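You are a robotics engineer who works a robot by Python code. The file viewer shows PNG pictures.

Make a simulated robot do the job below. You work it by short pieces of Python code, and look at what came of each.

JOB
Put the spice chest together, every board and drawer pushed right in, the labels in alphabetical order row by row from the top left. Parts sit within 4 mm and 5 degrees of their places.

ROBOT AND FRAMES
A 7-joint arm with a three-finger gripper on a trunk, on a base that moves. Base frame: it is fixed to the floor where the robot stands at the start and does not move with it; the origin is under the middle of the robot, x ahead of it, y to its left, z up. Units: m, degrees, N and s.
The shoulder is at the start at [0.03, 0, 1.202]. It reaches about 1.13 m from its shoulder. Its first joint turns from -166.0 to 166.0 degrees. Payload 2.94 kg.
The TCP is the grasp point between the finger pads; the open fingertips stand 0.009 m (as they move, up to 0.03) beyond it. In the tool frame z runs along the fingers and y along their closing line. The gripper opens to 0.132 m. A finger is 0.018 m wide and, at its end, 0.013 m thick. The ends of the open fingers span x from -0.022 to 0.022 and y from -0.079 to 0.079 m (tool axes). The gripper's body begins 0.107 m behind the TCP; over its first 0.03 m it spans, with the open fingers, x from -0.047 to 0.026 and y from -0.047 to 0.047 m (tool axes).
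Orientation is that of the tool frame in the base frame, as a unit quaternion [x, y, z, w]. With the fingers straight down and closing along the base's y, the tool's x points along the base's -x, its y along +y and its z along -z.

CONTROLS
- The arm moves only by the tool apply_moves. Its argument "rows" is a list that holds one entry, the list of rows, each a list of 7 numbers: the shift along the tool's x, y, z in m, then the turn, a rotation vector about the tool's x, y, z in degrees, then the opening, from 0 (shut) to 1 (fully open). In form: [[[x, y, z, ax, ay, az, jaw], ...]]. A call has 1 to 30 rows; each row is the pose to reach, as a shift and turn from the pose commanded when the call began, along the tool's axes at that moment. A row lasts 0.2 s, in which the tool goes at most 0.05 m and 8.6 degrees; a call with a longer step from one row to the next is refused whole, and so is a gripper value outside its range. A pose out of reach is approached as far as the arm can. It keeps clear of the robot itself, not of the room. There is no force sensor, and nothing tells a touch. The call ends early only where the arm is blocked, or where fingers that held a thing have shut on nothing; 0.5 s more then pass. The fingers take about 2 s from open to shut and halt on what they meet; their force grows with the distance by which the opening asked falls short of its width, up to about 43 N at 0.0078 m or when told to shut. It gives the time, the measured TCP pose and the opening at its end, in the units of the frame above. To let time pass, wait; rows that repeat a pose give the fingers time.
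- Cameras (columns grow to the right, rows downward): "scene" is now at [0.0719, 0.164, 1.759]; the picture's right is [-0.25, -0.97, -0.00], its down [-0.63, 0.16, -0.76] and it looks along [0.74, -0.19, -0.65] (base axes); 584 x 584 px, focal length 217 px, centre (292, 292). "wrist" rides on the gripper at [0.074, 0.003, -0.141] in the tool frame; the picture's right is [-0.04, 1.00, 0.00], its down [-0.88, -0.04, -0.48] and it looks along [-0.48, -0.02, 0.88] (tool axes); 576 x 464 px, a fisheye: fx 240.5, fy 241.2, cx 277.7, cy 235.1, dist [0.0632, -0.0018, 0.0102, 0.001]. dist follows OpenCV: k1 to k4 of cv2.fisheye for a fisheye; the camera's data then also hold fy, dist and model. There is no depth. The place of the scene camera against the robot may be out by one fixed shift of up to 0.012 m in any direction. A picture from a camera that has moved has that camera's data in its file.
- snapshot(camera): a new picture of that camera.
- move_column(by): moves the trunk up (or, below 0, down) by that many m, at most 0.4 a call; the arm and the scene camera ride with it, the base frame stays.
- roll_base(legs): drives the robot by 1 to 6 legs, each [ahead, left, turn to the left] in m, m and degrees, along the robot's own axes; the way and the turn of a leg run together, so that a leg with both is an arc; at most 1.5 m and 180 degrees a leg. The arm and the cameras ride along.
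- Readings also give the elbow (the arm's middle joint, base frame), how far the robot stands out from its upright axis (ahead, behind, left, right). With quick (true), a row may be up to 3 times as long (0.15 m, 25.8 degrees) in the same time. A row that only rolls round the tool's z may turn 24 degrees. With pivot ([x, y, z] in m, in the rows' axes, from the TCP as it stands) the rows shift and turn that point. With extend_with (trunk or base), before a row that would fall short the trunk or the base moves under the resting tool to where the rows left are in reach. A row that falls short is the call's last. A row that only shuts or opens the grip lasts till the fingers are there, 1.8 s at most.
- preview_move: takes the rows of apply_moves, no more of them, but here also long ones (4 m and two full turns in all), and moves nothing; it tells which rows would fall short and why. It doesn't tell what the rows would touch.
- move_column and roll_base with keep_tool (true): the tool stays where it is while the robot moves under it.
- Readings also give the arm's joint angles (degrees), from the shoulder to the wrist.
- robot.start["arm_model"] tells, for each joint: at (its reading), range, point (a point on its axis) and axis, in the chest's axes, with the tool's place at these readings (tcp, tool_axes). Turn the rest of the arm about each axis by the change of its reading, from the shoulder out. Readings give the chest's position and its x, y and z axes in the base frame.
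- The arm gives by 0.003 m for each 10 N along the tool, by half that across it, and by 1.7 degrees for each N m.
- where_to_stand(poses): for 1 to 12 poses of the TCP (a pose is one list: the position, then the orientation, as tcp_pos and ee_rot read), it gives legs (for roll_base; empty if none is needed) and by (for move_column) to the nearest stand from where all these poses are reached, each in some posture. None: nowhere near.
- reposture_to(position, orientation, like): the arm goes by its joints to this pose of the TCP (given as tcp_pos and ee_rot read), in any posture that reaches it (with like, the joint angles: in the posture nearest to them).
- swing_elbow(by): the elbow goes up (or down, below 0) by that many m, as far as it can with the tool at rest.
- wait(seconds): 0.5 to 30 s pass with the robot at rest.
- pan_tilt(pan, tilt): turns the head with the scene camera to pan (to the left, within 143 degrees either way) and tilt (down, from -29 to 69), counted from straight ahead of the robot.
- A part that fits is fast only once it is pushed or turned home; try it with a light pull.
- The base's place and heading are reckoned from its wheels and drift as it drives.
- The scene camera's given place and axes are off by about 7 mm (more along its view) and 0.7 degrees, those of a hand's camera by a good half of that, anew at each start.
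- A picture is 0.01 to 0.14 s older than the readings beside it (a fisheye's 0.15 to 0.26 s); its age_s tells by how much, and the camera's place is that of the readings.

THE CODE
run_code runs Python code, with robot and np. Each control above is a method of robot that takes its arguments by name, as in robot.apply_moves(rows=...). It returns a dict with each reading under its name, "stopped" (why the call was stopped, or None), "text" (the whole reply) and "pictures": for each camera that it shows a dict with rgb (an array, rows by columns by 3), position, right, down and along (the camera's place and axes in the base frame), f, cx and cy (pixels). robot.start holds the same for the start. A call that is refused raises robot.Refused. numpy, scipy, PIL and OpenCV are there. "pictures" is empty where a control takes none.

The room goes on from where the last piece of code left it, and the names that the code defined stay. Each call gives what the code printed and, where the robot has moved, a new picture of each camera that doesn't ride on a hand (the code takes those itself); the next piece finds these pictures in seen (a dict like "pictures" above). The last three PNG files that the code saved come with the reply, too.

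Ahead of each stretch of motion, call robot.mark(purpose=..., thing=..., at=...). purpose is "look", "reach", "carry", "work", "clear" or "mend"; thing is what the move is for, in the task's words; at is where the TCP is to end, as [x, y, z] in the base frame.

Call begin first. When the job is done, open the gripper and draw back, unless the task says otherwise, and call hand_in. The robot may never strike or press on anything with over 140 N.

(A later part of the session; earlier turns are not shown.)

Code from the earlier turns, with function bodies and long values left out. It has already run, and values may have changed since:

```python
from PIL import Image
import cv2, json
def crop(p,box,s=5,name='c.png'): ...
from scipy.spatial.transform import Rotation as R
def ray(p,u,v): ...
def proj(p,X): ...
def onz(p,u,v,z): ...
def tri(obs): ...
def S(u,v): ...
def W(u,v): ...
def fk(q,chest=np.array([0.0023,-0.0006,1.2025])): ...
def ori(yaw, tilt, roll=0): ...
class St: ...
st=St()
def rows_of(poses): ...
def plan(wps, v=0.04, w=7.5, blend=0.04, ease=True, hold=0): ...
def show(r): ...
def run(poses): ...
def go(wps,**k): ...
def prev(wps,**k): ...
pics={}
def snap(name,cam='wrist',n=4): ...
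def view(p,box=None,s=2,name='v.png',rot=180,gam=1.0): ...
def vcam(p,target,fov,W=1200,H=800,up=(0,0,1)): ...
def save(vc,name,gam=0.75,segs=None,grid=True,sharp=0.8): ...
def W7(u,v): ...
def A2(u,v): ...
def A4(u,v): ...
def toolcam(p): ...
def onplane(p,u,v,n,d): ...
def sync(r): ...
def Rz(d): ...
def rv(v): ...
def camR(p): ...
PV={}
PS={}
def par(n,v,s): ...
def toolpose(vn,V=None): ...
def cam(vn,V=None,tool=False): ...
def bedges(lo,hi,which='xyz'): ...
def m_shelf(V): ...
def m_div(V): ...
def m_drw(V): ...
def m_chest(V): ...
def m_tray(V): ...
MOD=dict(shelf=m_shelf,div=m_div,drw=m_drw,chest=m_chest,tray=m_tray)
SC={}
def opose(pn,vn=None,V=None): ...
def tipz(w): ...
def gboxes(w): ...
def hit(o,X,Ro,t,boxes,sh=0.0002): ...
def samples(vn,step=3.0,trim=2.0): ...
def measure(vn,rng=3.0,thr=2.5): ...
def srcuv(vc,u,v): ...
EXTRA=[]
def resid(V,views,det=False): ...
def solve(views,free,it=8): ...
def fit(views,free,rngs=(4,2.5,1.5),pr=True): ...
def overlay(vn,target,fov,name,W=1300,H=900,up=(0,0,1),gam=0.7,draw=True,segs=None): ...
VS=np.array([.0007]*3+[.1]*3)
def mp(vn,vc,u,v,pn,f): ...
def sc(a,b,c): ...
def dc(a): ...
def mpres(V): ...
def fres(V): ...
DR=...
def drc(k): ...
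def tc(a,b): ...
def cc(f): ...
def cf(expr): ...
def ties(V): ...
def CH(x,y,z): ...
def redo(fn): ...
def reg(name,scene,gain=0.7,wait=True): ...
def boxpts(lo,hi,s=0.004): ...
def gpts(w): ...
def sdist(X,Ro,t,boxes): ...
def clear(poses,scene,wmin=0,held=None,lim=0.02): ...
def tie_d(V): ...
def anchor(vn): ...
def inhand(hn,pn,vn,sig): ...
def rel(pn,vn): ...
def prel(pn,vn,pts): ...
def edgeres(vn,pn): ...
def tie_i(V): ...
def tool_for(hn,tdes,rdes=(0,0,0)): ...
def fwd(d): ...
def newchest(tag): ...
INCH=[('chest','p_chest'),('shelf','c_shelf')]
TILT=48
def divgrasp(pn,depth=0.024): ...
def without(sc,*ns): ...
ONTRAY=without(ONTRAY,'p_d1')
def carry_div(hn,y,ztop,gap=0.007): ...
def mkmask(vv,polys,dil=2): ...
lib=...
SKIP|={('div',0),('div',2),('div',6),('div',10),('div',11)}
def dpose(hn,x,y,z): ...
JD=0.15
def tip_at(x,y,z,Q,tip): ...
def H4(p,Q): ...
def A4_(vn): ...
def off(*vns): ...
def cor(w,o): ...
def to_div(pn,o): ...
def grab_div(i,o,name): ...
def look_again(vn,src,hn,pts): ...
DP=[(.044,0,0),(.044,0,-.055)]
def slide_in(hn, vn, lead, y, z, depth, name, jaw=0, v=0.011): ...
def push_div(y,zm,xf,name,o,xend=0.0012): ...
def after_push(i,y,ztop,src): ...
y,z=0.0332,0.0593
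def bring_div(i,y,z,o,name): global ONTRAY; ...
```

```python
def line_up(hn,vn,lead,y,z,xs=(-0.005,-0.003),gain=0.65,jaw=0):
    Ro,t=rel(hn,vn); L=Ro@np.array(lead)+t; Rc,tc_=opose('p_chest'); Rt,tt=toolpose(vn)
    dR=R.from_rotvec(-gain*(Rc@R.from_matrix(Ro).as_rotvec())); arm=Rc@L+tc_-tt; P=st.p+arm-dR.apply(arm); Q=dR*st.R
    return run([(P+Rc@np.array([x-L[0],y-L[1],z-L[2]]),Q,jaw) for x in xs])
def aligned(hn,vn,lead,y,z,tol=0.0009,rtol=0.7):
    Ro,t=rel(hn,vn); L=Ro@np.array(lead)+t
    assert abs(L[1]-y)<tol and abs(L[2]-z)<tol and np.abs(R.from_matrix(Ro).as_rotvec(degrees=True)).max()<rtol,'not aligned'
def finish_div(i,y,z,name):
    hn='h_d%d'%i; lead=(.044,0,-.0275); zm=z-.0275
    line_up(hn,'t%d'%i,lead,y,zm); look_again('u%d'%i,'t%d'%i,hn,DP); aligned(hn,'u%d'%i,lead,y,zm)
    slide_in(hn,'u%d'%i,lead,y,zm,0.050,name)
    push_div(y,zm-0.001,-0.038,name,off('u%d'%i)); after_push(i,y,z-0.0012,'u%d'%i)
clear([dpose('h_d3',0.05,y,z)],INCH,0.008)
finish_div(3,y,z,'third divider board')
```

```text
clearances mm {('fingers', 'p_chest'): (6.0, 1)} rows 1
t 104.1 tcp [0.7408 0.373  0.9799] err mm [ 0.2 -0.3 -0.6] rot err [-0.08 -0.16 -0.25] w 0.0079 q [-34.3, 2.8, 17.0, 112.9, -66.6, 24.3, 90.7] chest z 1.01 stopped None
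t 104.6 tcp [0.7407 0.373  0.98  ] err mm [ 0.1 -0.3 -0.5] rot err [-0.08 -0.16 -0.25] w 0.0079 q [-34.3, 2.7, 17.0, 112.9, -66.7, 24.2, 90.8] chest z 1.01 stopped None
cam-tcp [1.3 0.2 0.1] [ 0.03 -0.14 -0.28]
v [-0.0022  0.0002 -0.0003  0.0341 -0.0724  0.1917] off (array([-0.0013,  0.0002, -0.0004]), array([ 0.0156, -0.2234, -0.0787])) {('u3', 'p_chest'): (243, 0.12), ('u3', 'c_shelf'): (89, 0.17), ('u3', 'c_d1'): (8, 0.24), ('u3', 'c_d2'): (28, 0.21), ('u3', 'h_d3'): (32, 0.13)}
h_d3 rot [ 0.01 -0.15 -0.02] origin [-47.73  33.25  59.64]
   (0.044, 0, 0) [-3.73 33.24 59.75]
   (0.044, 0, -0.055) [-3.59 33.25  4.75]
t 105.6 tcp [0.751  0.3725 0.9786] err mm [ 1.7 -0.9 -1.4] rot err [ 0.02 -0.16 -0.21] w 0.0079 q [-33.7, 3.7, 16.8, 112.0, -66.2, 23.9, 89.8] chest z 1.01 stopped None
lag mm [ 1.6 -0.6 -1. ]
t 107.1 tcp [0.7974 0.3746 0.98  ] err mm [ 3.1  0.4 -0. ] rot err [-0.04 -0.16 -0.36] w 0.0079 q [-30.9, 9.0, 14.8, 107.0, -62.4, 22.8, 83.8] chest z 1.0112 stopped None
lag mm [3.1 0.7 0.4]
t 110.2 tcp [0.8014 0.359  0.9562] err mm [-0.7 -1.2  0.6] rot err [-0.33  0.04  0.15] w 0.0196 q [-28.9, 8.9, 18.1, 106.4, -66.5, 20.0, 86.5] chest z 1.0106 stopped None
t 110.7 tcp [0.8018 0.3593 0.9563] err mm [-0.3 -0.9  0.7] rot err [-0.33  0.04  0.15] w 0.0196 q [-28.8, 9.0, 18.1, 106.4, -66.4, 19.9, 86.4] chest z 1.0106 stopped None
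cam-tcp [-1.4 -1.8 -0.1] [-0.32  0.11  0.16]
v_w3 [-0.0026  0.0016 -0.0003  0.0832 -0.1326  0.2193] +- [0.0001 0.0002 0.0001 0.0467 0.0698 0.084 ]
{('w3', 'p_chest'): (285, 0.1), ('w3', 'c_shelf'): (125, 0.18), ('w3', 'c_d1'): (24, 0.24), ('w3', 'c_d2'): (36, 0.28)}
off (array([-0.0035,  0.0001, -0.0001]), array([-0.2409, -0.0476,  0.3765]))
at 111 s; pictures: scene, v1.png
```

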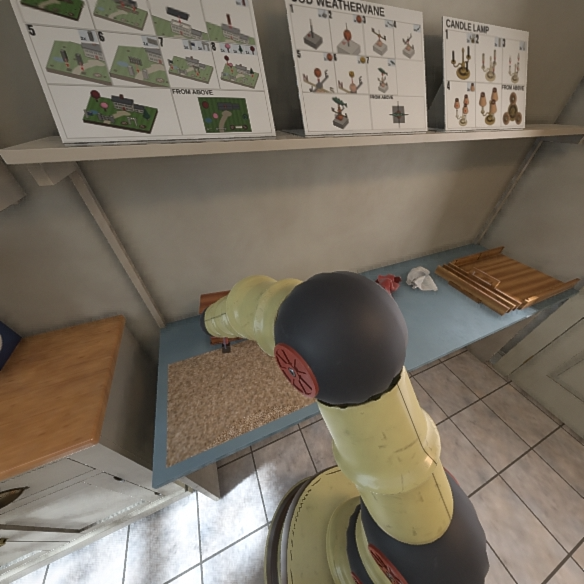

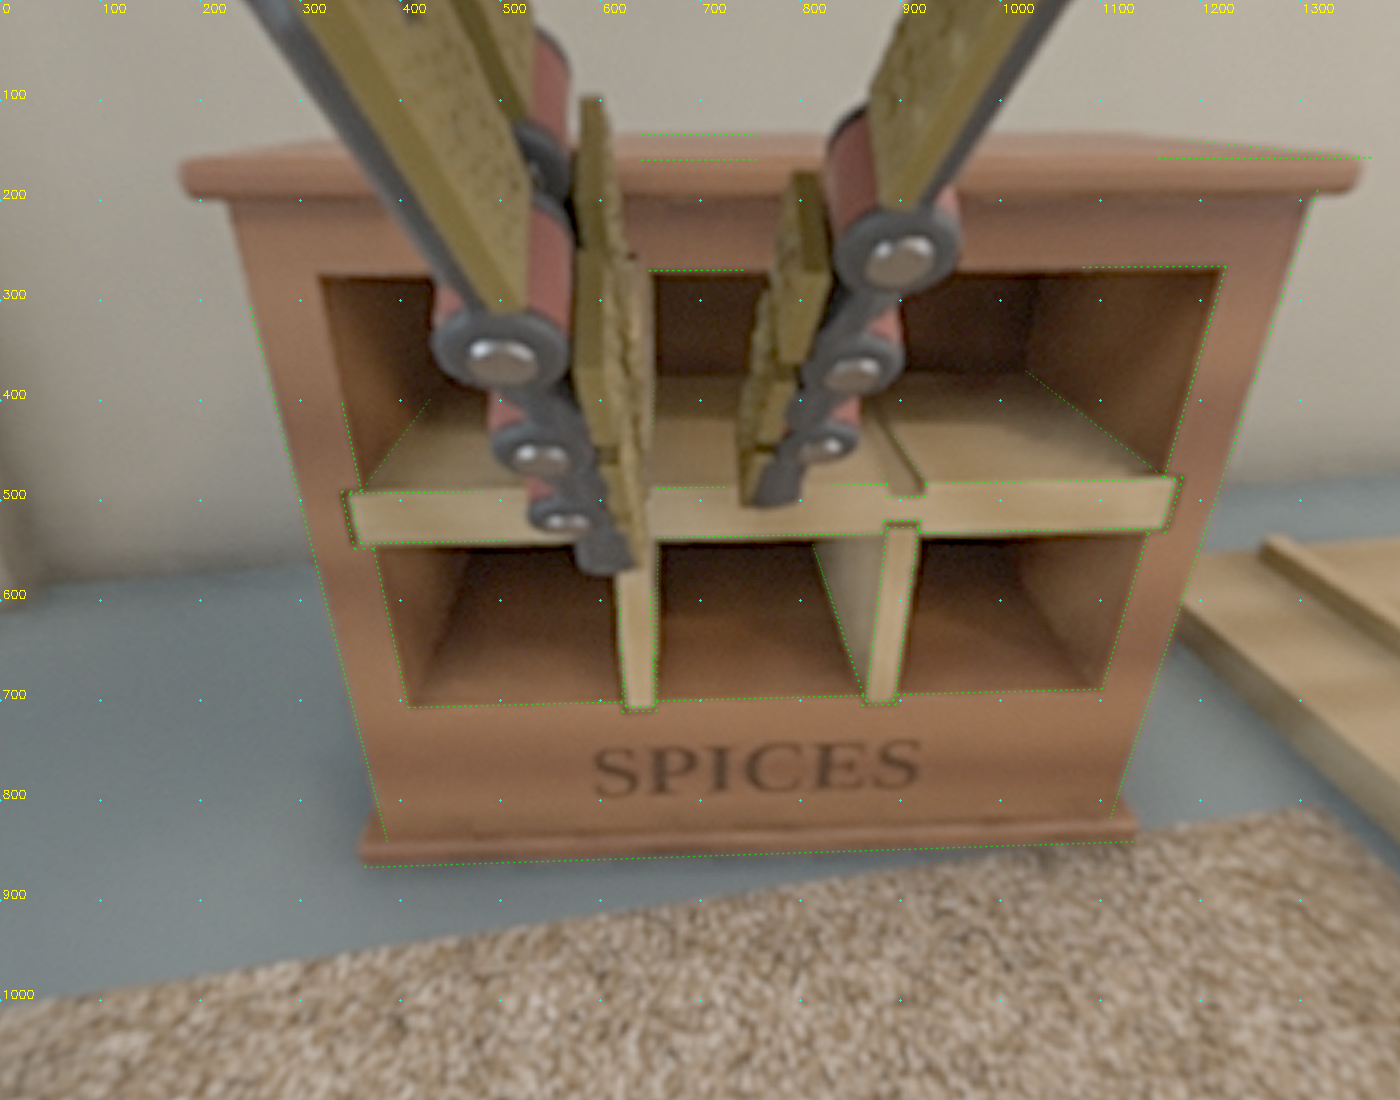

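```python
def to_div(pn,o):
    G,Q=divgrasp(pn); pre=G+Q.apply([0,0,-0.04]); P=st.p
    wp=[(P+fwd(-0.025)+[0,-0.004,0.004],st.R,JD,0.025),((0.775,0.20,0.945),ori(3,TILT,0),JD)]
    wp+=[cor(w,o) for w in [(pre+Q.apply([0,0.035,-0.04]),Q,JD),(pre+Q.apply([0,0,-0.012]),Q,JD,0.03),(G,Q,JD,0.018)]]
    return wp
wp=to_div('p_d4',off('g2','g3')); res=clear(plan(wp)[1:],INCH+ONTRAY); r=prev(wp); assert 'every row is in reach' in r['text']
grab_div(4,off('g2','g3'),'fourth divider board')
```

```text
clearances mm {('fingers', 'c_d3'): (10.3, 1), ('fingers', 'p_d4'): (5.5, 22), ('fingers', 'p_tray'): (12.3, 22)} rows 22
23 every row is in reach
t 116.5 tcp [ 0.9189 -0.2805  0.8666] err mm [ 2.  -0.4  0.6] rot err [-0.   -0.41 -0.39] w 0.0196 q [36.6, 40.5, 8.0, 80.5, -119.8, -31.6, 89.7] chest z 1.0104 stopped None
t 117.6 tcp [ 0.918  -0.2809  0.8667] err mm [ 1.1 -0.8  0.7] rot err [ 0.12 -0.26 -0.1 ] w 0.008 q [36.6, 40.7, 7.8, 80.3, -120.2, -32.0, 89.9] chest z 1.0103 stopped None
t 118.1 tcp [ 0.9179 -0.2808  0.8667] err mm [ 1.  -0.7  0.7] rot err [ 0.23 -0.25 -0.06] w 0.008 q [36.6, 40.7, 7.8, 80.3, -120.2, -32.0, 90.0] chest z 1.0103 stopped None
cam-tcp [-0.4 -1.8 -0.5] [ 0.22 -0.19 -0.17]
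v_g4 [-0.0009  0.0017 -0.     -0.1613  0.0098 -0.0104] +- [0.0001 0.     0.0001 0.0166 0.0287 0.023 ]
{('g4', 'p_tray'): (125, 0.13), ('g4', 'p_nut'): (82, 0.51), ('g4', 'p_all'): (339, 0.24), ('g4', 'p_gin'): (367, 0.25)}
off (array([-0.0007,  0.0004, -0.    ]), array([ 0.0607, -0.2037, -0.1348]))
h_d4 [ 0.0485  0.0001 -0.0033 -0.0481  0.0805  0.0484]
at 118 s; pictures: scene, v1.png
```

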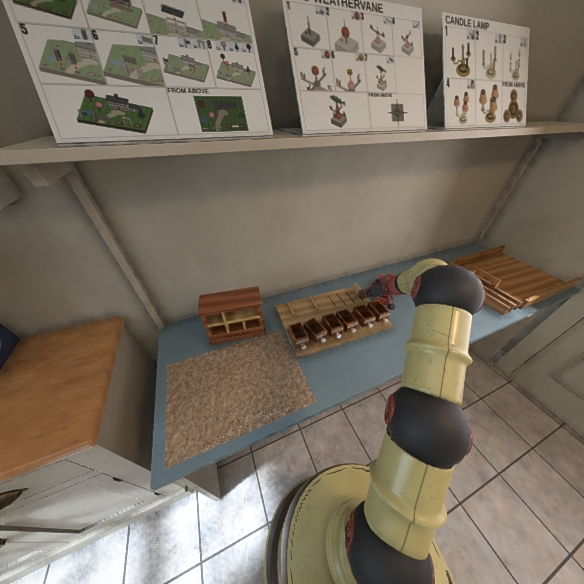

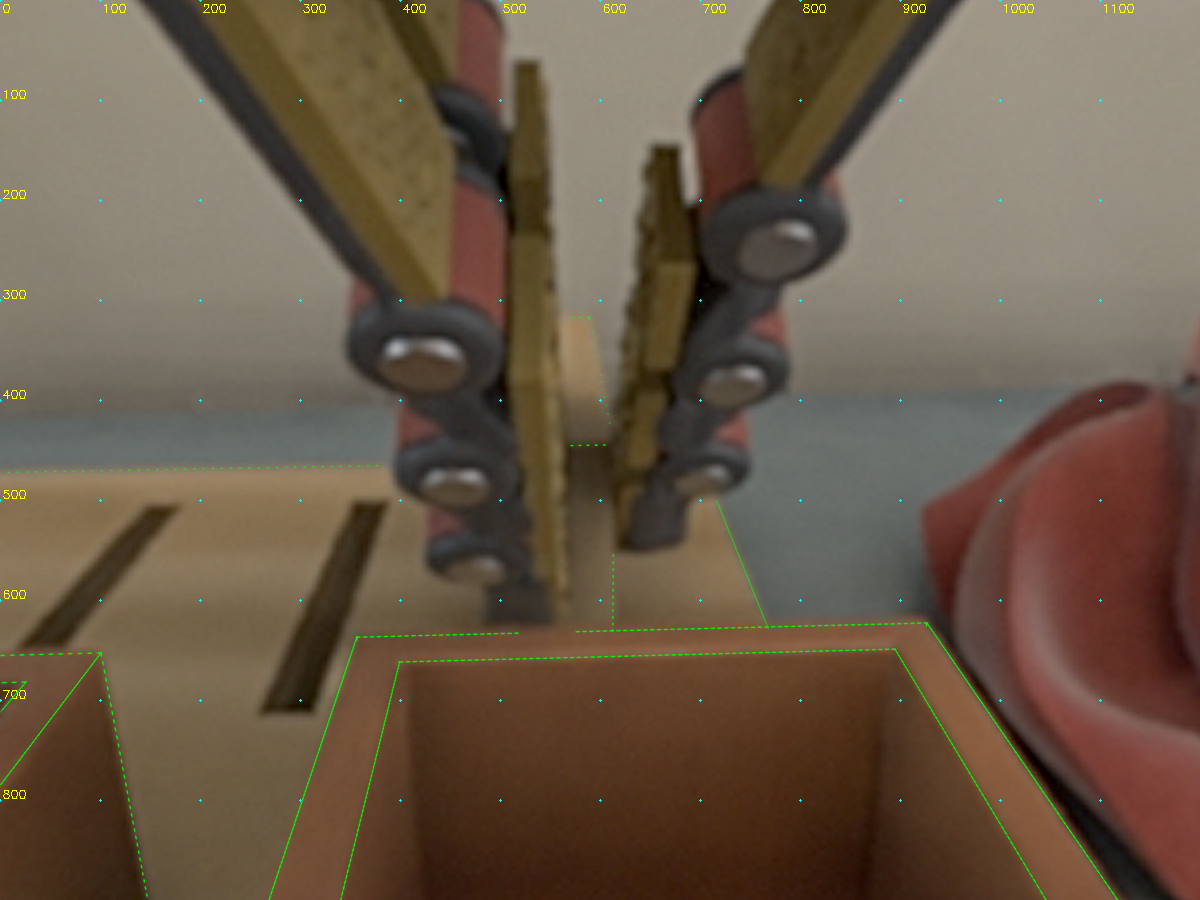

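```python
y,z=-0.0336,0.0593
bring_div(4,y,z,off('t2','t3','u3'),'fourth divider board')
```

```text
22 every row is in reach
clearances mm {('fingers', 'p_tray'): (16.1, 1), ('held', 'p_tray'): (-5.7, 1), ('held', 'table'): (6.4, 1), ('held', 'p_chest'): (6.0, 22), ('held', 'c_shelf'): (8.0, 22), ('held', 'c_d2'): (12.6, 22)} rows 22
t 123.5 tcp [0.7392 0.307  0.9817] err mm [2.2 0.8 1.8] rot err [-0.05 -0.07 -0.14] w 0.008 q [-26.8, -1.7, 18.0, 118.0, -69.9, 18.3, 88.4] chest z 1.0136 stopped None
t 124.0 tcp [0.7376 0.3063 0.9793] err mm [ 0.6  0.1 -0.6] rot err [-0.16 -0.08 -0.18] w 0.008 q [-26.8, -1.7, 18.2, 117.9, -70.2, 18.4, 88.8] chest z 1.0136 stopped None
cam-tcp [ 1.2  0.5 -1.4] [-0.18 -0.17 -0.06]
v_t4 [-0.0018 -0.0003  0.0007  0.0456 -0.069   0.2155] +- [0.0003 0.0004 0.0002 0.0596 0.1078 0.1571]
h_d4 [ 0.0486 -0.0002 -0.0032  0.3293  0.1094  0.0146] +- [0.0003 0.0002 0.0002 0.3007 0.1931 0.2527]
c_shelf [ 0.0459 -0.0003 -0.0004  0.      0.     -0.106 ] +- [0.0006 0.0003 0.0003 0.     0.     0.1913]
c_d1 [ 0.045   0.0332 -0.0055  0.      0.      0.    ] +- [0.001  0.0003 0.0004 0.     0.     0.    ]
c_d2 [ 0.0455 -0.0336 -0.0055  0.      0.      0.    ] +- [0.004  0.0003 0.0004 0.     0.     0.    ]
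c_d3 [0.0451 0.0336 0.0582 0.     0.     0.    ] +- [0.0013 0.0004 0.0004 0.     0.     0.    ]
{('t4', 'p_chest'): (231, 0.11), ('t4', 'c_shelf'): (85, 0.12), ('t4', 'c_d1'): (30, 0.19), ('t4', 'c_d2'): (7, 0.3), ('t4', 'c_d3'): (32, 0.25), ('t4', 'h_d4'): (34, 0.11)}
off (array([-0.0008,  0.0001, -0.0004]), array([-0.1264, -0.1987,  0.1106]))
h_d4 rot [-0.12  0.05  0.23] origin [-50.69 -33.7   59.47]
   (0.044, 0, 0) [ -6.69 -33.52  59.44]
   (0.044, 0, -0.055) [ -6.74 -33.64   4.44]
1 [[-44, -4, 0], [44, -4, 0]] 8 du,dv [-0.01  0.  ] sd 0.12 w 1.0
4 [[-44, -4, -55], [-44, 4, -55]] 3 du,dv [-0.   -0.03] sd 0.06 w 1.0
5 [[-44, -4, 0], [-44, 4, 0]] 2 du,dv [0.03 1.  ] sd 0.24 w 1.0
7 [[44, -4, 0], [44, 4, 0]] 1 du,dv [0.01 0.32] sd 0.0 w 1.0
8 [[-44, -4, -55], [-44, -4, 0]] 15 du,dv [-0.1  0. ] sd 0.1 w 0.97
9 [[-44, 4, -55], [-44, 4, 0]] 5 du,dv [ 0.61 -0.02] sd 0.45 w 1.0
at 124 s; pictures: scene, v1.png, v2.png
```

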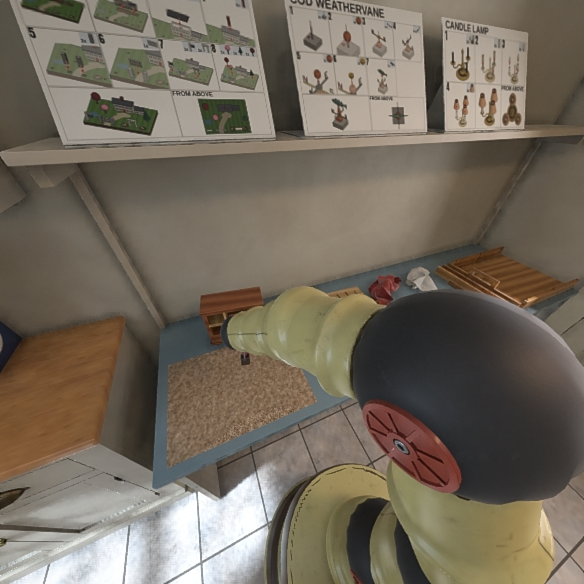

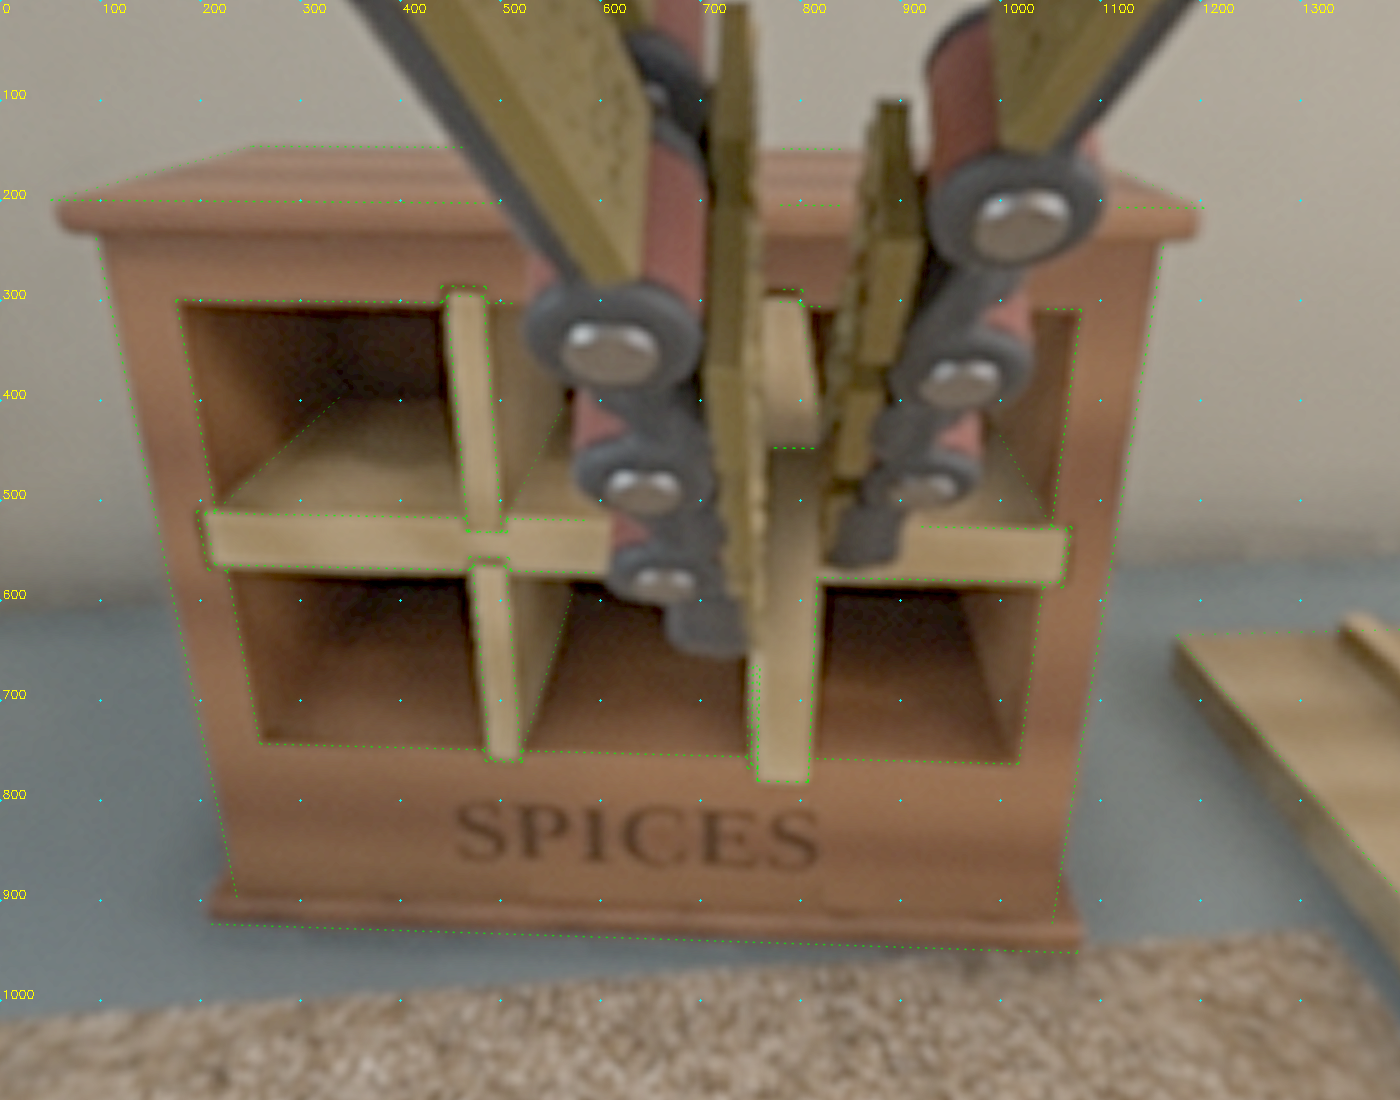

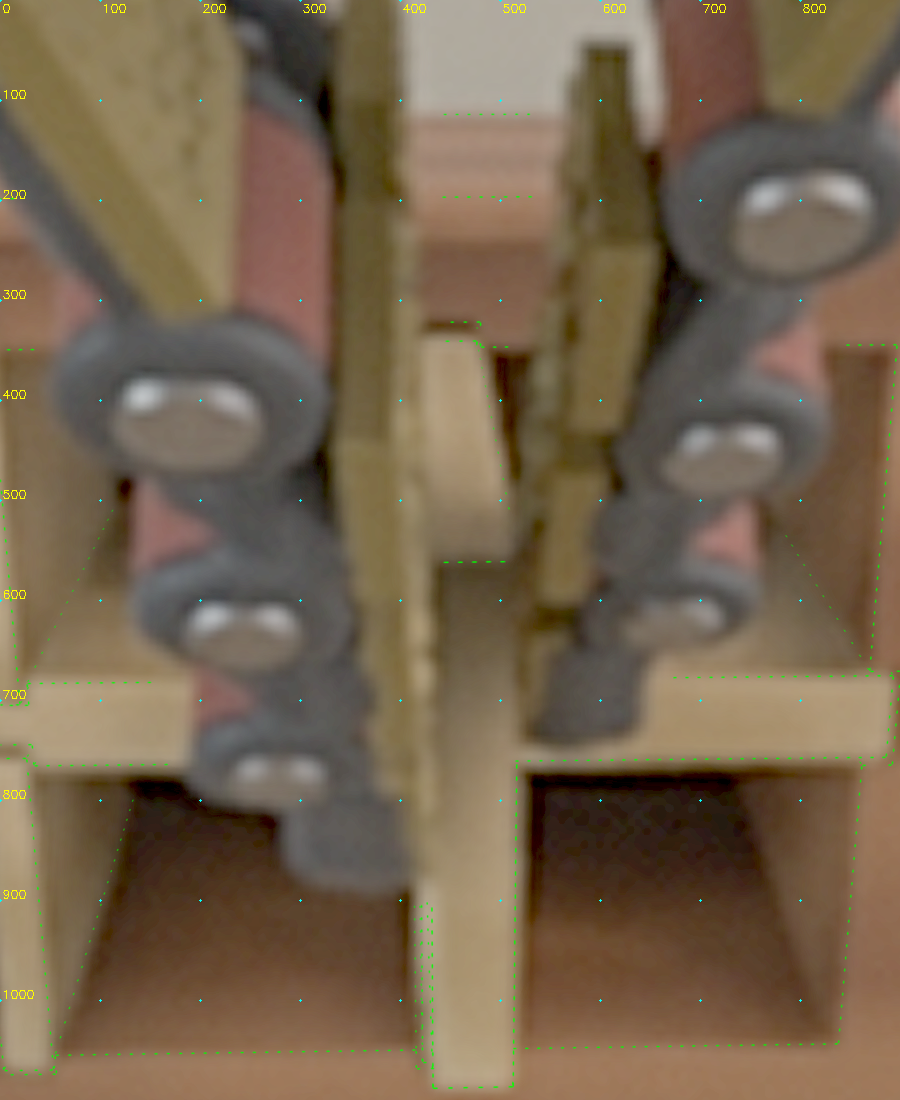

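```python
def slide_in(hn,vn,lead,y,z,depth,name,jaw=0,v=0.011):
    Ro,t=rel(hn,vn); L=Ro@np.array(lead)+t; Rc=opose('p_chest')[0]; P=st.p.copy(); Q=st.R
    at=lambda x:(P+Rc@np.array([x-L[0],y-L[1],z-L[2]]),Q,jaw)
    robot.mark(purpose='work',thing=name,at=at(depth)[0].tolist())
    e0=0.5*(np.array(st.r['tcp_pos'])-st.p)+0.5*(pics[vn]['tt']-st.p)
    r=run([at(x) for x in([-0.004] if L[0]<-0.005 else [])+[max(L[0]+0.0012,-0.001),0.002,0.005]]); e1=np.array(r['tcp_pos'])-st.p
    print('lag mm',((e1-e0)*1000).round(1)); assert (e1-e0)[0]>-0.0015 and not r['stopped'],'maybe blocked'
    r=go([at(depth)+(v,)]); e1=np.array(r['tcp_pos'])-st.p
    print('lag mm',((e1-e0)*1000).round(1)); assert (e1-e0)[0]>-0.002 and not r['stopped'],'maybe jammed'
zm=z-.0275
slide_in('h_d4','t4',(.044,0,-.0275),y,zm,0.050,'fourth divider board')
push_div(y,zm-0.001,-0.038,'fourth divider board',off('t4')); after_push(4,y,z-0.0012,'t4')
```

```text
t 125.2 tcp [0.7501 0.3058 0.9788] err mm [ 1.4 -0.5 -1. ] rot err [-0.09  0.03 -0.03] w 0.008 q [-26.2, -0.2, 17.5, 116.8, -68.9, 18.1, 87.1] chest z 1.0136 stopped None
lag mm [ 0.6 -0.8 -0.1]
t 126.7 tcp [0.7957 0.3067 0.9796] err mm [ 2.  -0.4 -0.2] rot err [-0.09  0.03 -0.03] w 0.008 q [-23.9, 5.8, 14.8, 112.0, -64.4, 17.1, 80.6] chest z 1.0129 stopped None
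lag mm [ 1.2 -0.7  0.7]
t 129.8 tcp [0.8011 0.2935 0.9567] err mm [-1.6  0.   1.1] rot err [-0.07 -0.03  0.25] w 0.0195 q [-21.8, 4.9, 20.4, 109.8, -71.3, 14.5, 86.6] chest z 1.0131 stopped None
t 130.3 tcp [0.8013 0.2932 0.9566] err mm [-1.4 -0.3  1. ] rot err [-0.11 -0.04  0.36] w 0.0195 q [-21.7, 4.9, 20.5, 109.8, -71.4, 14.4, 86.5] chest z 1.0131 stopped None
cam-tcp [-1.6 -0.8 -0.5] [-0.04 -0.04  0.2 ]
v_w4 [-0.0018  0.001  -0.0003 -0.0573 -0.1346  0.1532] +- [0.0001 0.0001 0.0001 0.0437 0.0698 0.0763]
{('w4', 'p_chest'): (287, 0.11), ('w4', 'c_shelf'): (126, 0.15), ('w4', 'c_d1'): (37, 0.21), ('w4', 'c_d2'): (24, 0.43), ('w4', 'c_d3'): (25, 0.28)}
off (array([-0.0033,  0.0004, -0.0002]), array([-0.1285, -0.175 ,  0.415 ]))
at 130 s; pictures: scene, v1.png
```

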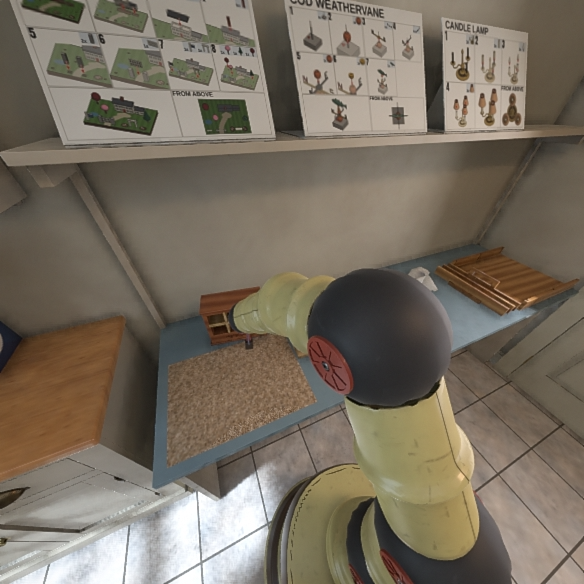

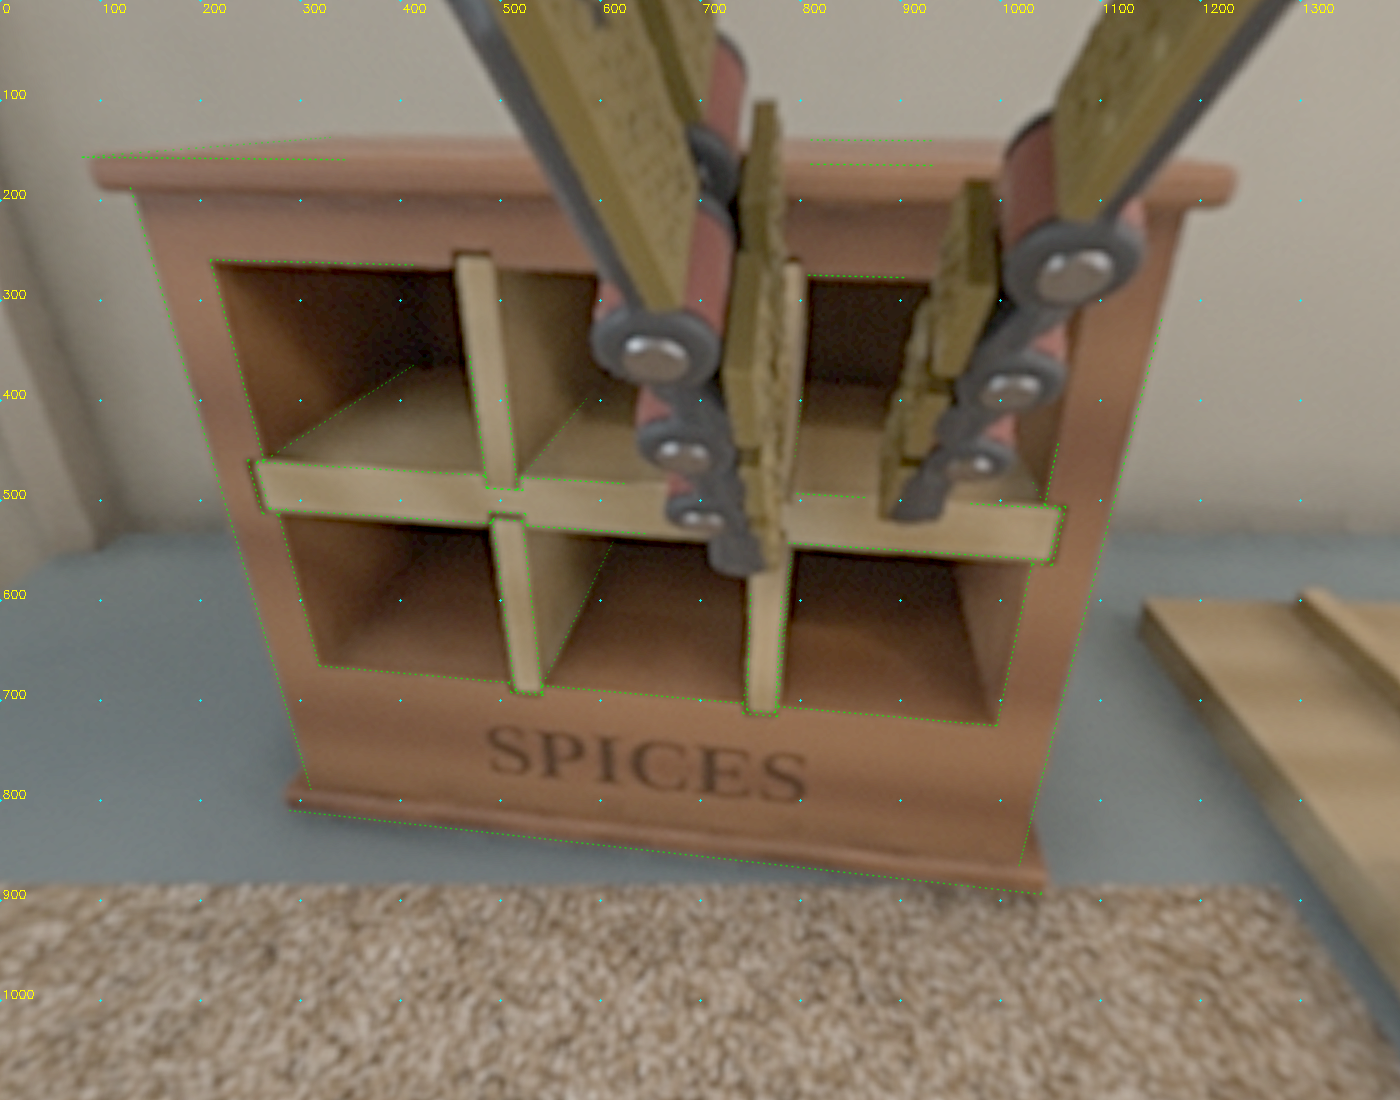

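```python
def ortho(C,x,yr,zr,s=12000):
    ys=np.arange(yr[0],yr[1],1/s); zs=np.arange(zr[0],zr[1],1/s); Y,Z=np.meshgrid(ys,zs); m=proj(C,np.stack([np.full_like(Y,x),Y,Z],-1)).astype(np.float32)
    im=cv2.remap(C['rgb'],m[...,0],m[...,1],cv2.INTER_CUBIC); im=np.ascontiguousarray((255*(im/255.)**0.6).astype(np.uint8))
    for yy in np.arange(np.ceil(yr[0]*200)/200,yr[1],0.005):
        cv2.putText(im,'%d'%round(yy*1000),(int((yy-yr[0])*s)-8,12),0,0.4,(255,255,0),1)
        for zz in np.arange(np.ceil(zr[0]*200)/200,zr[1],0.005):
            cv2.circle(im,(int((yy-yr[0])*s),int((zz-zr[0])*s)),1,(0,255,255),-1); cv2.putText(im,'%d'%round(zz*1000),(2,int((zz-zr[0])*s)),0,0.4,(255,255,0),1)
    return im
Image.fromarray(np.hstack([ortho(cam('h',tool=True),0.0085,(-0.05,-0.01),(-0.02,0.04)),ortho(cam('h',tool=True),0.0215,(0.01,0.05),(-0.02,0.04))])).save('v1.png')
Ro,t=opose('p_mac'); vk=overlay('a',t,22,'v2.png',900,900,draw=False); Ro2,t2=opose('p_all'); vk2=overlay('a',t2,20,'v3.png',900,900,draw=False)
ns=list(DR)
for a_,b_ in zip(ns,ns[1:]):
    Ra,ta_=opose('p_'+a_); Rb,tb_=opose('p_'+b_)
    print(a_,b_,[((Ra.T@(Rb@[x,0.028,0]+tb_-ta_))[:2]*1000+[0,28]).round(1) for x in(0,0.025)])
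```

```text
clo pep [array([ -6.8, -29.1]), array([ 17.6, -23.7])]
pep mac [array([ -9.9, -16.3]), array([ 14.5, -21.8])]
mac nut [array([  0. , -17.3]), array([ 25. , -15.4])]
nut all [array([ -6.6, -27.8]), array([ 18.3, -29.7])]
all gin [array([  1.8, -23.5]), array([ 26.8, -23.5])]
at 130 s; pictures: v1.png, v2.png, v3.png
```

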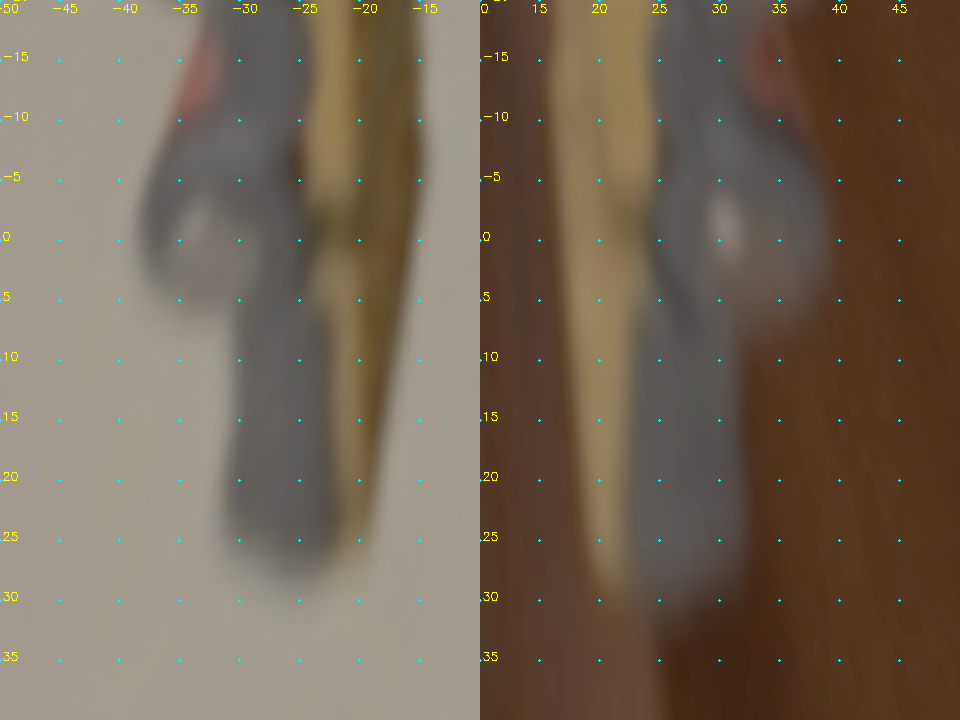

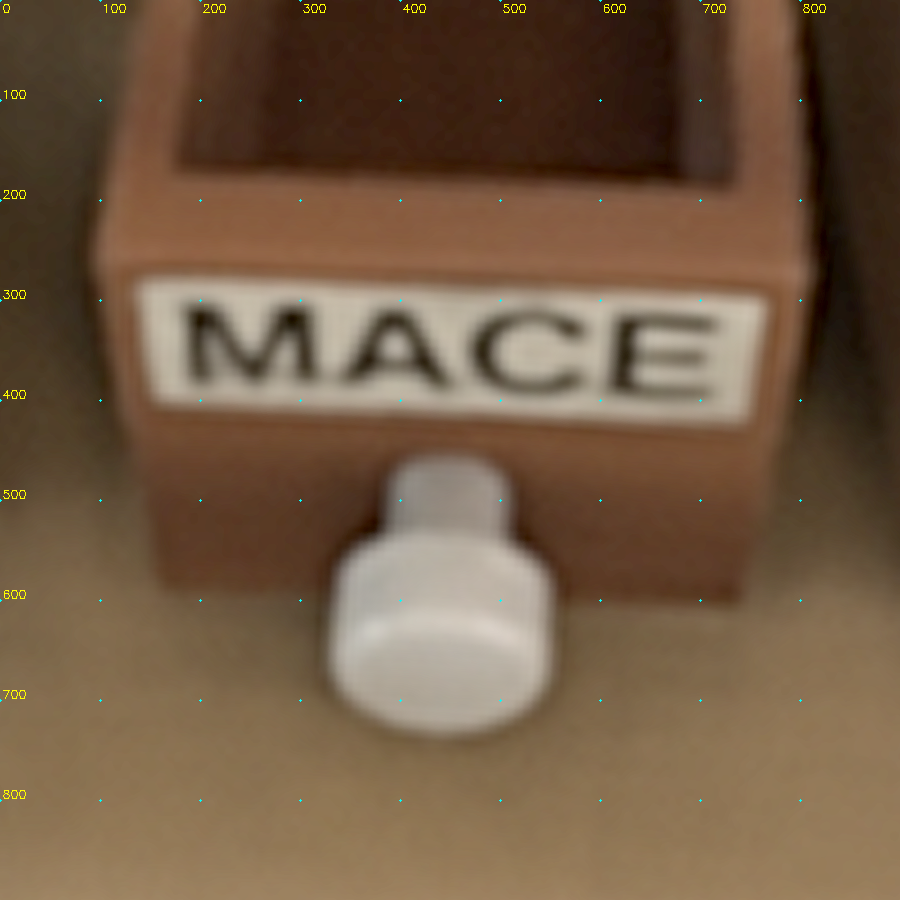

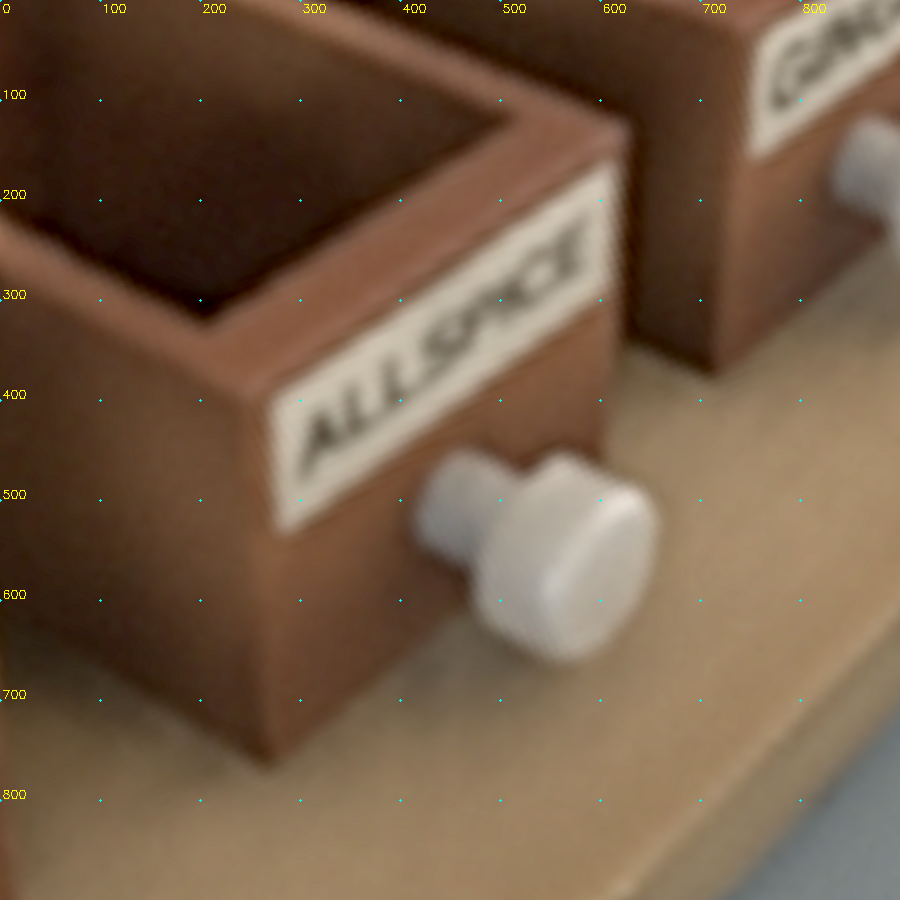

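```python
def loc(vc,u,v,pn):
    Ro,t=opose(pn); return Ro.T@(onplane(vc,u,v,Ro[:,1],Ro[:,1]@t)-t)
print('knob face',loc(vk2,603,574,'p_all'),'neck root',loc(vk2,452,500,'p_all'))
GV2=['b','c','r','s','g2','g3','g4','a']
SC['s']=[x for x in SC['s'] if x[1]!='h_d1']
for vn in('r','s','g2','g3','g4'):
    for k in(1,2,3,4): SKIP.add((vn,'p_d%d'%k,4))
_E=EXTRA[:]; EXTRA[:]=[ties]
SD=fit(GV2,['drw','p_tray','tray']+['p_'+n for n in DR]+['p_d%d'%i for i in(1,2,3,4)]+['v_'+n for n in GV2],(2,1.5),False)
for n in SD: print(n,PV[n])
EXTRA[:]=[]
for n in('s','g2','g3','g4'): print(n,off(n))
edgeres('g3','p_all'); edgeres('a','p_mac')
```

```text
knob face [-0.019   0.     -0.0057] neck root [-0.0003  0.     -0.0064]
drw [0.0886 0.0562 0.0471 0.0048 0.0092 0.05   0.0062 0.0214]
p_tray [0.9859 0.1553 0.8168 0.     0.     6.4682]
tray [0.2997 0.4602]
p_clo [0.7271 0.0928 0.8417 0.     0.     6.6922]
p_pep [ 0.7363  0.0089  0.8418  0.      0.     19.4345]
p_mac [ 0.7448 -0.064   0.8417  0.      0.      6.4957]
p_nut [ 0.7553 -0.1365  0.8416  0.      0.     10.8111]
p_all [ 0.7624 -0.2205  0.8418  0.      0.      6.3736]
p_gin [ 0.773  -0.2992  0.8418  0.      0.      6.1915]
p_d1 [ 0.9474 -0.1257  0.8625  1.1513  0.      6.5721]
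p_d2 [ 0.9535 -0.1757  0.8624 -0.2721  0.      6.5109]
p_d3 [ 0.959  -0.2254  0.8625  0.2903  0.      6.4728]
p_d4 [ 0.9648 -0.2748  0.8626 -0.2226  0.      6.7623]
v_b [-0.0002 -0.0002  0.0002  0.0307 -0.0262  0.0338]
v_c [ 0.0007 -0.0006  0.0007 -0.0003  0.2335  0.1362]
v_r [-0.0001  0.0009 -0.0015  0.0665  0.0969 -0.0688]
v_s [-0.0009  0.0006 -0.0012  0.0624  0.1911 -0.0173]
v_g2 [-0.0013  0.0006 -0.0007 -0.056   0.1042 -0.0255]
v_g3 [-0.0011  0.0013 -0.0006 -0.0591  0.1308  0.034 ]
v_g4 [-0.0007  0.0013  0.     -0.2234  0.026  -0.0663]
v_a [-0.0003  0.0004 -0.003   0.1205 -0.042  -0.0317]
s (array([ 0.    , -0.0003,  0.    ]), array([-0.0004,  0.0888, -0.0042]))
g2 (array([0.0004, 0.0004, 0.0006]), array([ 0.2612,  0.0188, -0.2437]))
g3 (array([ 0.0005, -0.0002,  0.0004]), array([-0.2296, -0.1297,  0.0445]))
g4 (array([-0.0005, -0.0001,  0.    ]), array([-0.0015, -0.1877, -0.1906]))
1 [[0, -28, 24], [89, -28, 24]] 76 du,dv [-0.  0.] sd 0.48 w 0.79
3 [[0, 28, 24], [89, 28, 24]] 72 du,dv [-0.05 -0.03] sd 0.39 w 0.88
7 [[89, -28, 24], [89, 28, 24]] 40 du,dv [0.01 0.66] sd 0.34 w 0.8
10 [[89, -28, -24], [89, -28, 24]] 1 du,dv [-0.4 -0. ] sd 0.0 w 1.0
12 [[9, -23, 24], [84, -23, 24]] 60 du,dv [-0.09  0.01] sd 0.42 w 0.93
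13 [[9, 23, 24], [84, 23, 24]] 64 du,dv [-0.28 -0.19] sd 0.43 w 0.78
15 [[84, -23, 24], [84, 23, 24]] 36 du,dv [-0.   -0.45] sd 0.1 w 0.98
1 [[0, -28, 24], [89, -28, 24]] 21 du,dv [ 0.02 -0.  ] sd 0.26 w 0.86
3 [[0, 28, 24], [89, 28, 24]] 22 du,dv [-0.21 -0.04] sd 0.27 w 0.86
4 [[0, -28, -24], [0, 28, -24]] 11 du,dv [0.   0.06] sd 0.15 w 0.92
5 [[0, -28, 24], [0, 28, 24]] 2 du,dv [-0.01 -0.5 ] sd 0.04 w 0.82
7 [[89, -28, 24], [89, 28, 24]] 15 du,dv [-0.  -0.2] sd 0.5 w 0.77
8 [[0, -28, -24], [0, -28, 24]] 12 du,dv [0.09 0.01] sd 0.33 w 0.83
9 [[0, 28, -24], [0, 28, 24]] 12 du,dv [-0.04  0.01] sd 0.19 w 0.85
12 [[9, -23, 24], [84, -23, 24]] 18 du,dv [-0.18  0.03] sd 0.46 w 1.0
13 [[9, 23, 24], [84, 23, 24]] 18 du,dv [0.03 0.  ] sd 0.17 w 1.0
14 [[9, -23, 24], [9, 23, 24]] 20 du,dv [0.   0.02] sd 0.07 w 1.0
15 [[84, -23, 24], [84, 23, 24]] 15 du,dv [-0.02 -0.64] sd 0.23 w 1.0
16 [[0, -25, 6], [0, 25, 6]] 22 du,dv [-0.  -0.2] sd 0.15 w 1.0
17 [[0, -25, 21], [0, 25, 21]] 23 du,dv [0.   0.18] sd 0.16 w 1.0
18 [[0, -25, 6], [0, -25, 21]] 4 du,dv [0.14 0.01] sd 0.04 w 1.0
19 [[0, 25, 6], [0, 25, 21]] 4 du,dv [-0.04  0.01] sd 0.09 w 1.0
at 130 s; pictures: none, as the robot has not moved
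```

```python
lib=lib.replace("((-0.026,-0.012,-0.02),(-0.01,0.012,0.005)),((-0.012,-0.006,-0.014),(0,0.006,0.0))","((-0.0205,-0.0105,-0.0165),(-0.009,0.0105,0.004)),((-0.012,-0.006,-0.012),(0,0.006,0.0))"); redo('m_drw'); MOD['drw']=m_drw
NAMES=dict(all='ALLSPICE',clo='CLOVES',gin='GINGER',mac='MACE',nut='NUTMEG',pep='PEPPER')
JG=0.37
def drwgrasp(n,depth=0.0215):
    Ro,t=opose('p_'+n); Q=ori(PV['p_'+n][5],TILT,0); return Ro@[0,0,0.0236]+t+Q.apply([0,0,depth-0.0297]),Q
def to_drw(n,o,jaw,stop=0.0,depth=0.0215):
    G,Q=drwgrasp(n,depth); P=st.p; back=P+fwd(-0.025)+[0,-0.006,0.003]
    for zc in(0.935,0.925,0.945):
        wp=[(back,st.R,st.jaw,0.025),((min(back[0],0.735),0.20,zc),ori(3,TILT,0),jaw)]
        far=G+Q.apply([0,0.03,-0.065]); 
        wp+=[cor(w,o) for w in [(far,Q,jaw),(G+Q.apply([0,0,-0.048]),Q,jaw,0.025),(G+Q.apply([0,0,-stop]),Q,jaw,0.014)]]
        r=prev(wp)
        if 'every row is in reach' in r['text']: break
    else: raise RuntimeError('no path')
    clear(plan(wp)[1:],INCH+ONTRAY,lim=0.012); return wp
wp=to_drw('all',off('g2','g3','g4'),0.485,0.03)
```

```text
19 every row is in reach
clearances mm {('fingers', 'p_all'): (9.8, 18)} rows 18
at 130 s; pictures: scene
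```

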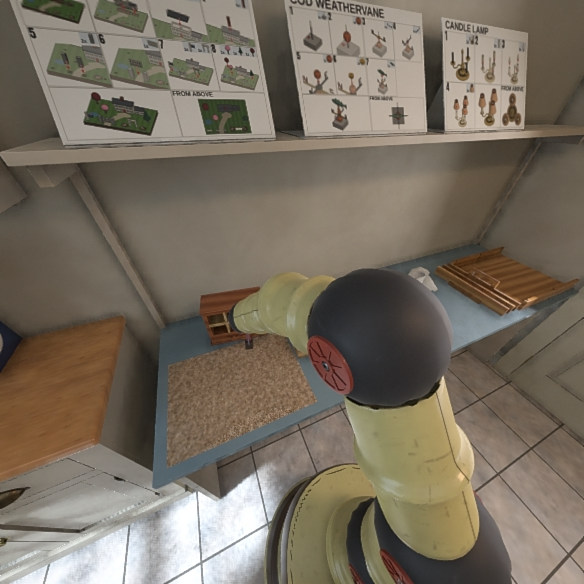

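```python
robot.mark(purpose='reach',thing='ALLSPICE drawer',at=drwgrasp('all')[0].tolist())
go(wp)
def look_tray(vn,n):
    reg(vn,list(ONTRAY),0); PS['v_'+vn]=VS*1.5; fit([vn],['v_'+vn],(4,2.5),False); fit([vn],['v_'+vn],(1.5,)); print('off',off(vn))
    overlay(vn,PV['p_'+n][:3]+[0.01,0,0.01],75,'v1.png',1400,1100)
look_tray('pa','all')
```

```text
t 135.2 tcp [ 0.739  -0.2248  0.8937] err mm [ 2.1 -1.4  0.3] rot err [-0.12 -0.13 -0.41] w 0.0636 q [43.3, 5.3, 37.5, 94.2, -109.8, -32.6, 72.3] chest z 1.0096 stopped None
t 135.7 tcp [ 0.739  -0.2249  0.8937] err mm [ 2.1 -1.5  0.3] rot err [-0.05 -0.13 -0.26] w 0.0636 q [43.3, 5.3, 37.5, 94.2, -109.8, -32.7, 72.3] chest z 1.0096 stopped None
cam-tcp [ 0.7 -0.8 -0. ] [-0.   -0.21 -0.36]
v_pa [-0.0009  0.001  -0.0012 -0.035   0.0321 -0.035 ] +- [0.0001 0.0001 0.0001 0.02   0.0393 0.0338]
{('pa', 'p_tray'): (176, 0.2), ('pa', 'p_clo'): (127, 0.39), ('pa', 'p_pep'): (139, 0.23), ('pa', 'p_mac'): (154, 0.16), ('pa', 'p_nut'): (87, 0.17), ('pa', 'p_all'): (182, 0.2), ('pa', 'p_gin'): (118, 0.18)}
off (array([ 0.0004, -0.0001, -0.0011]), array([-0.0556, -0.1431, -0.3568]))
at 136 s; pictures: scene, v1.png
```

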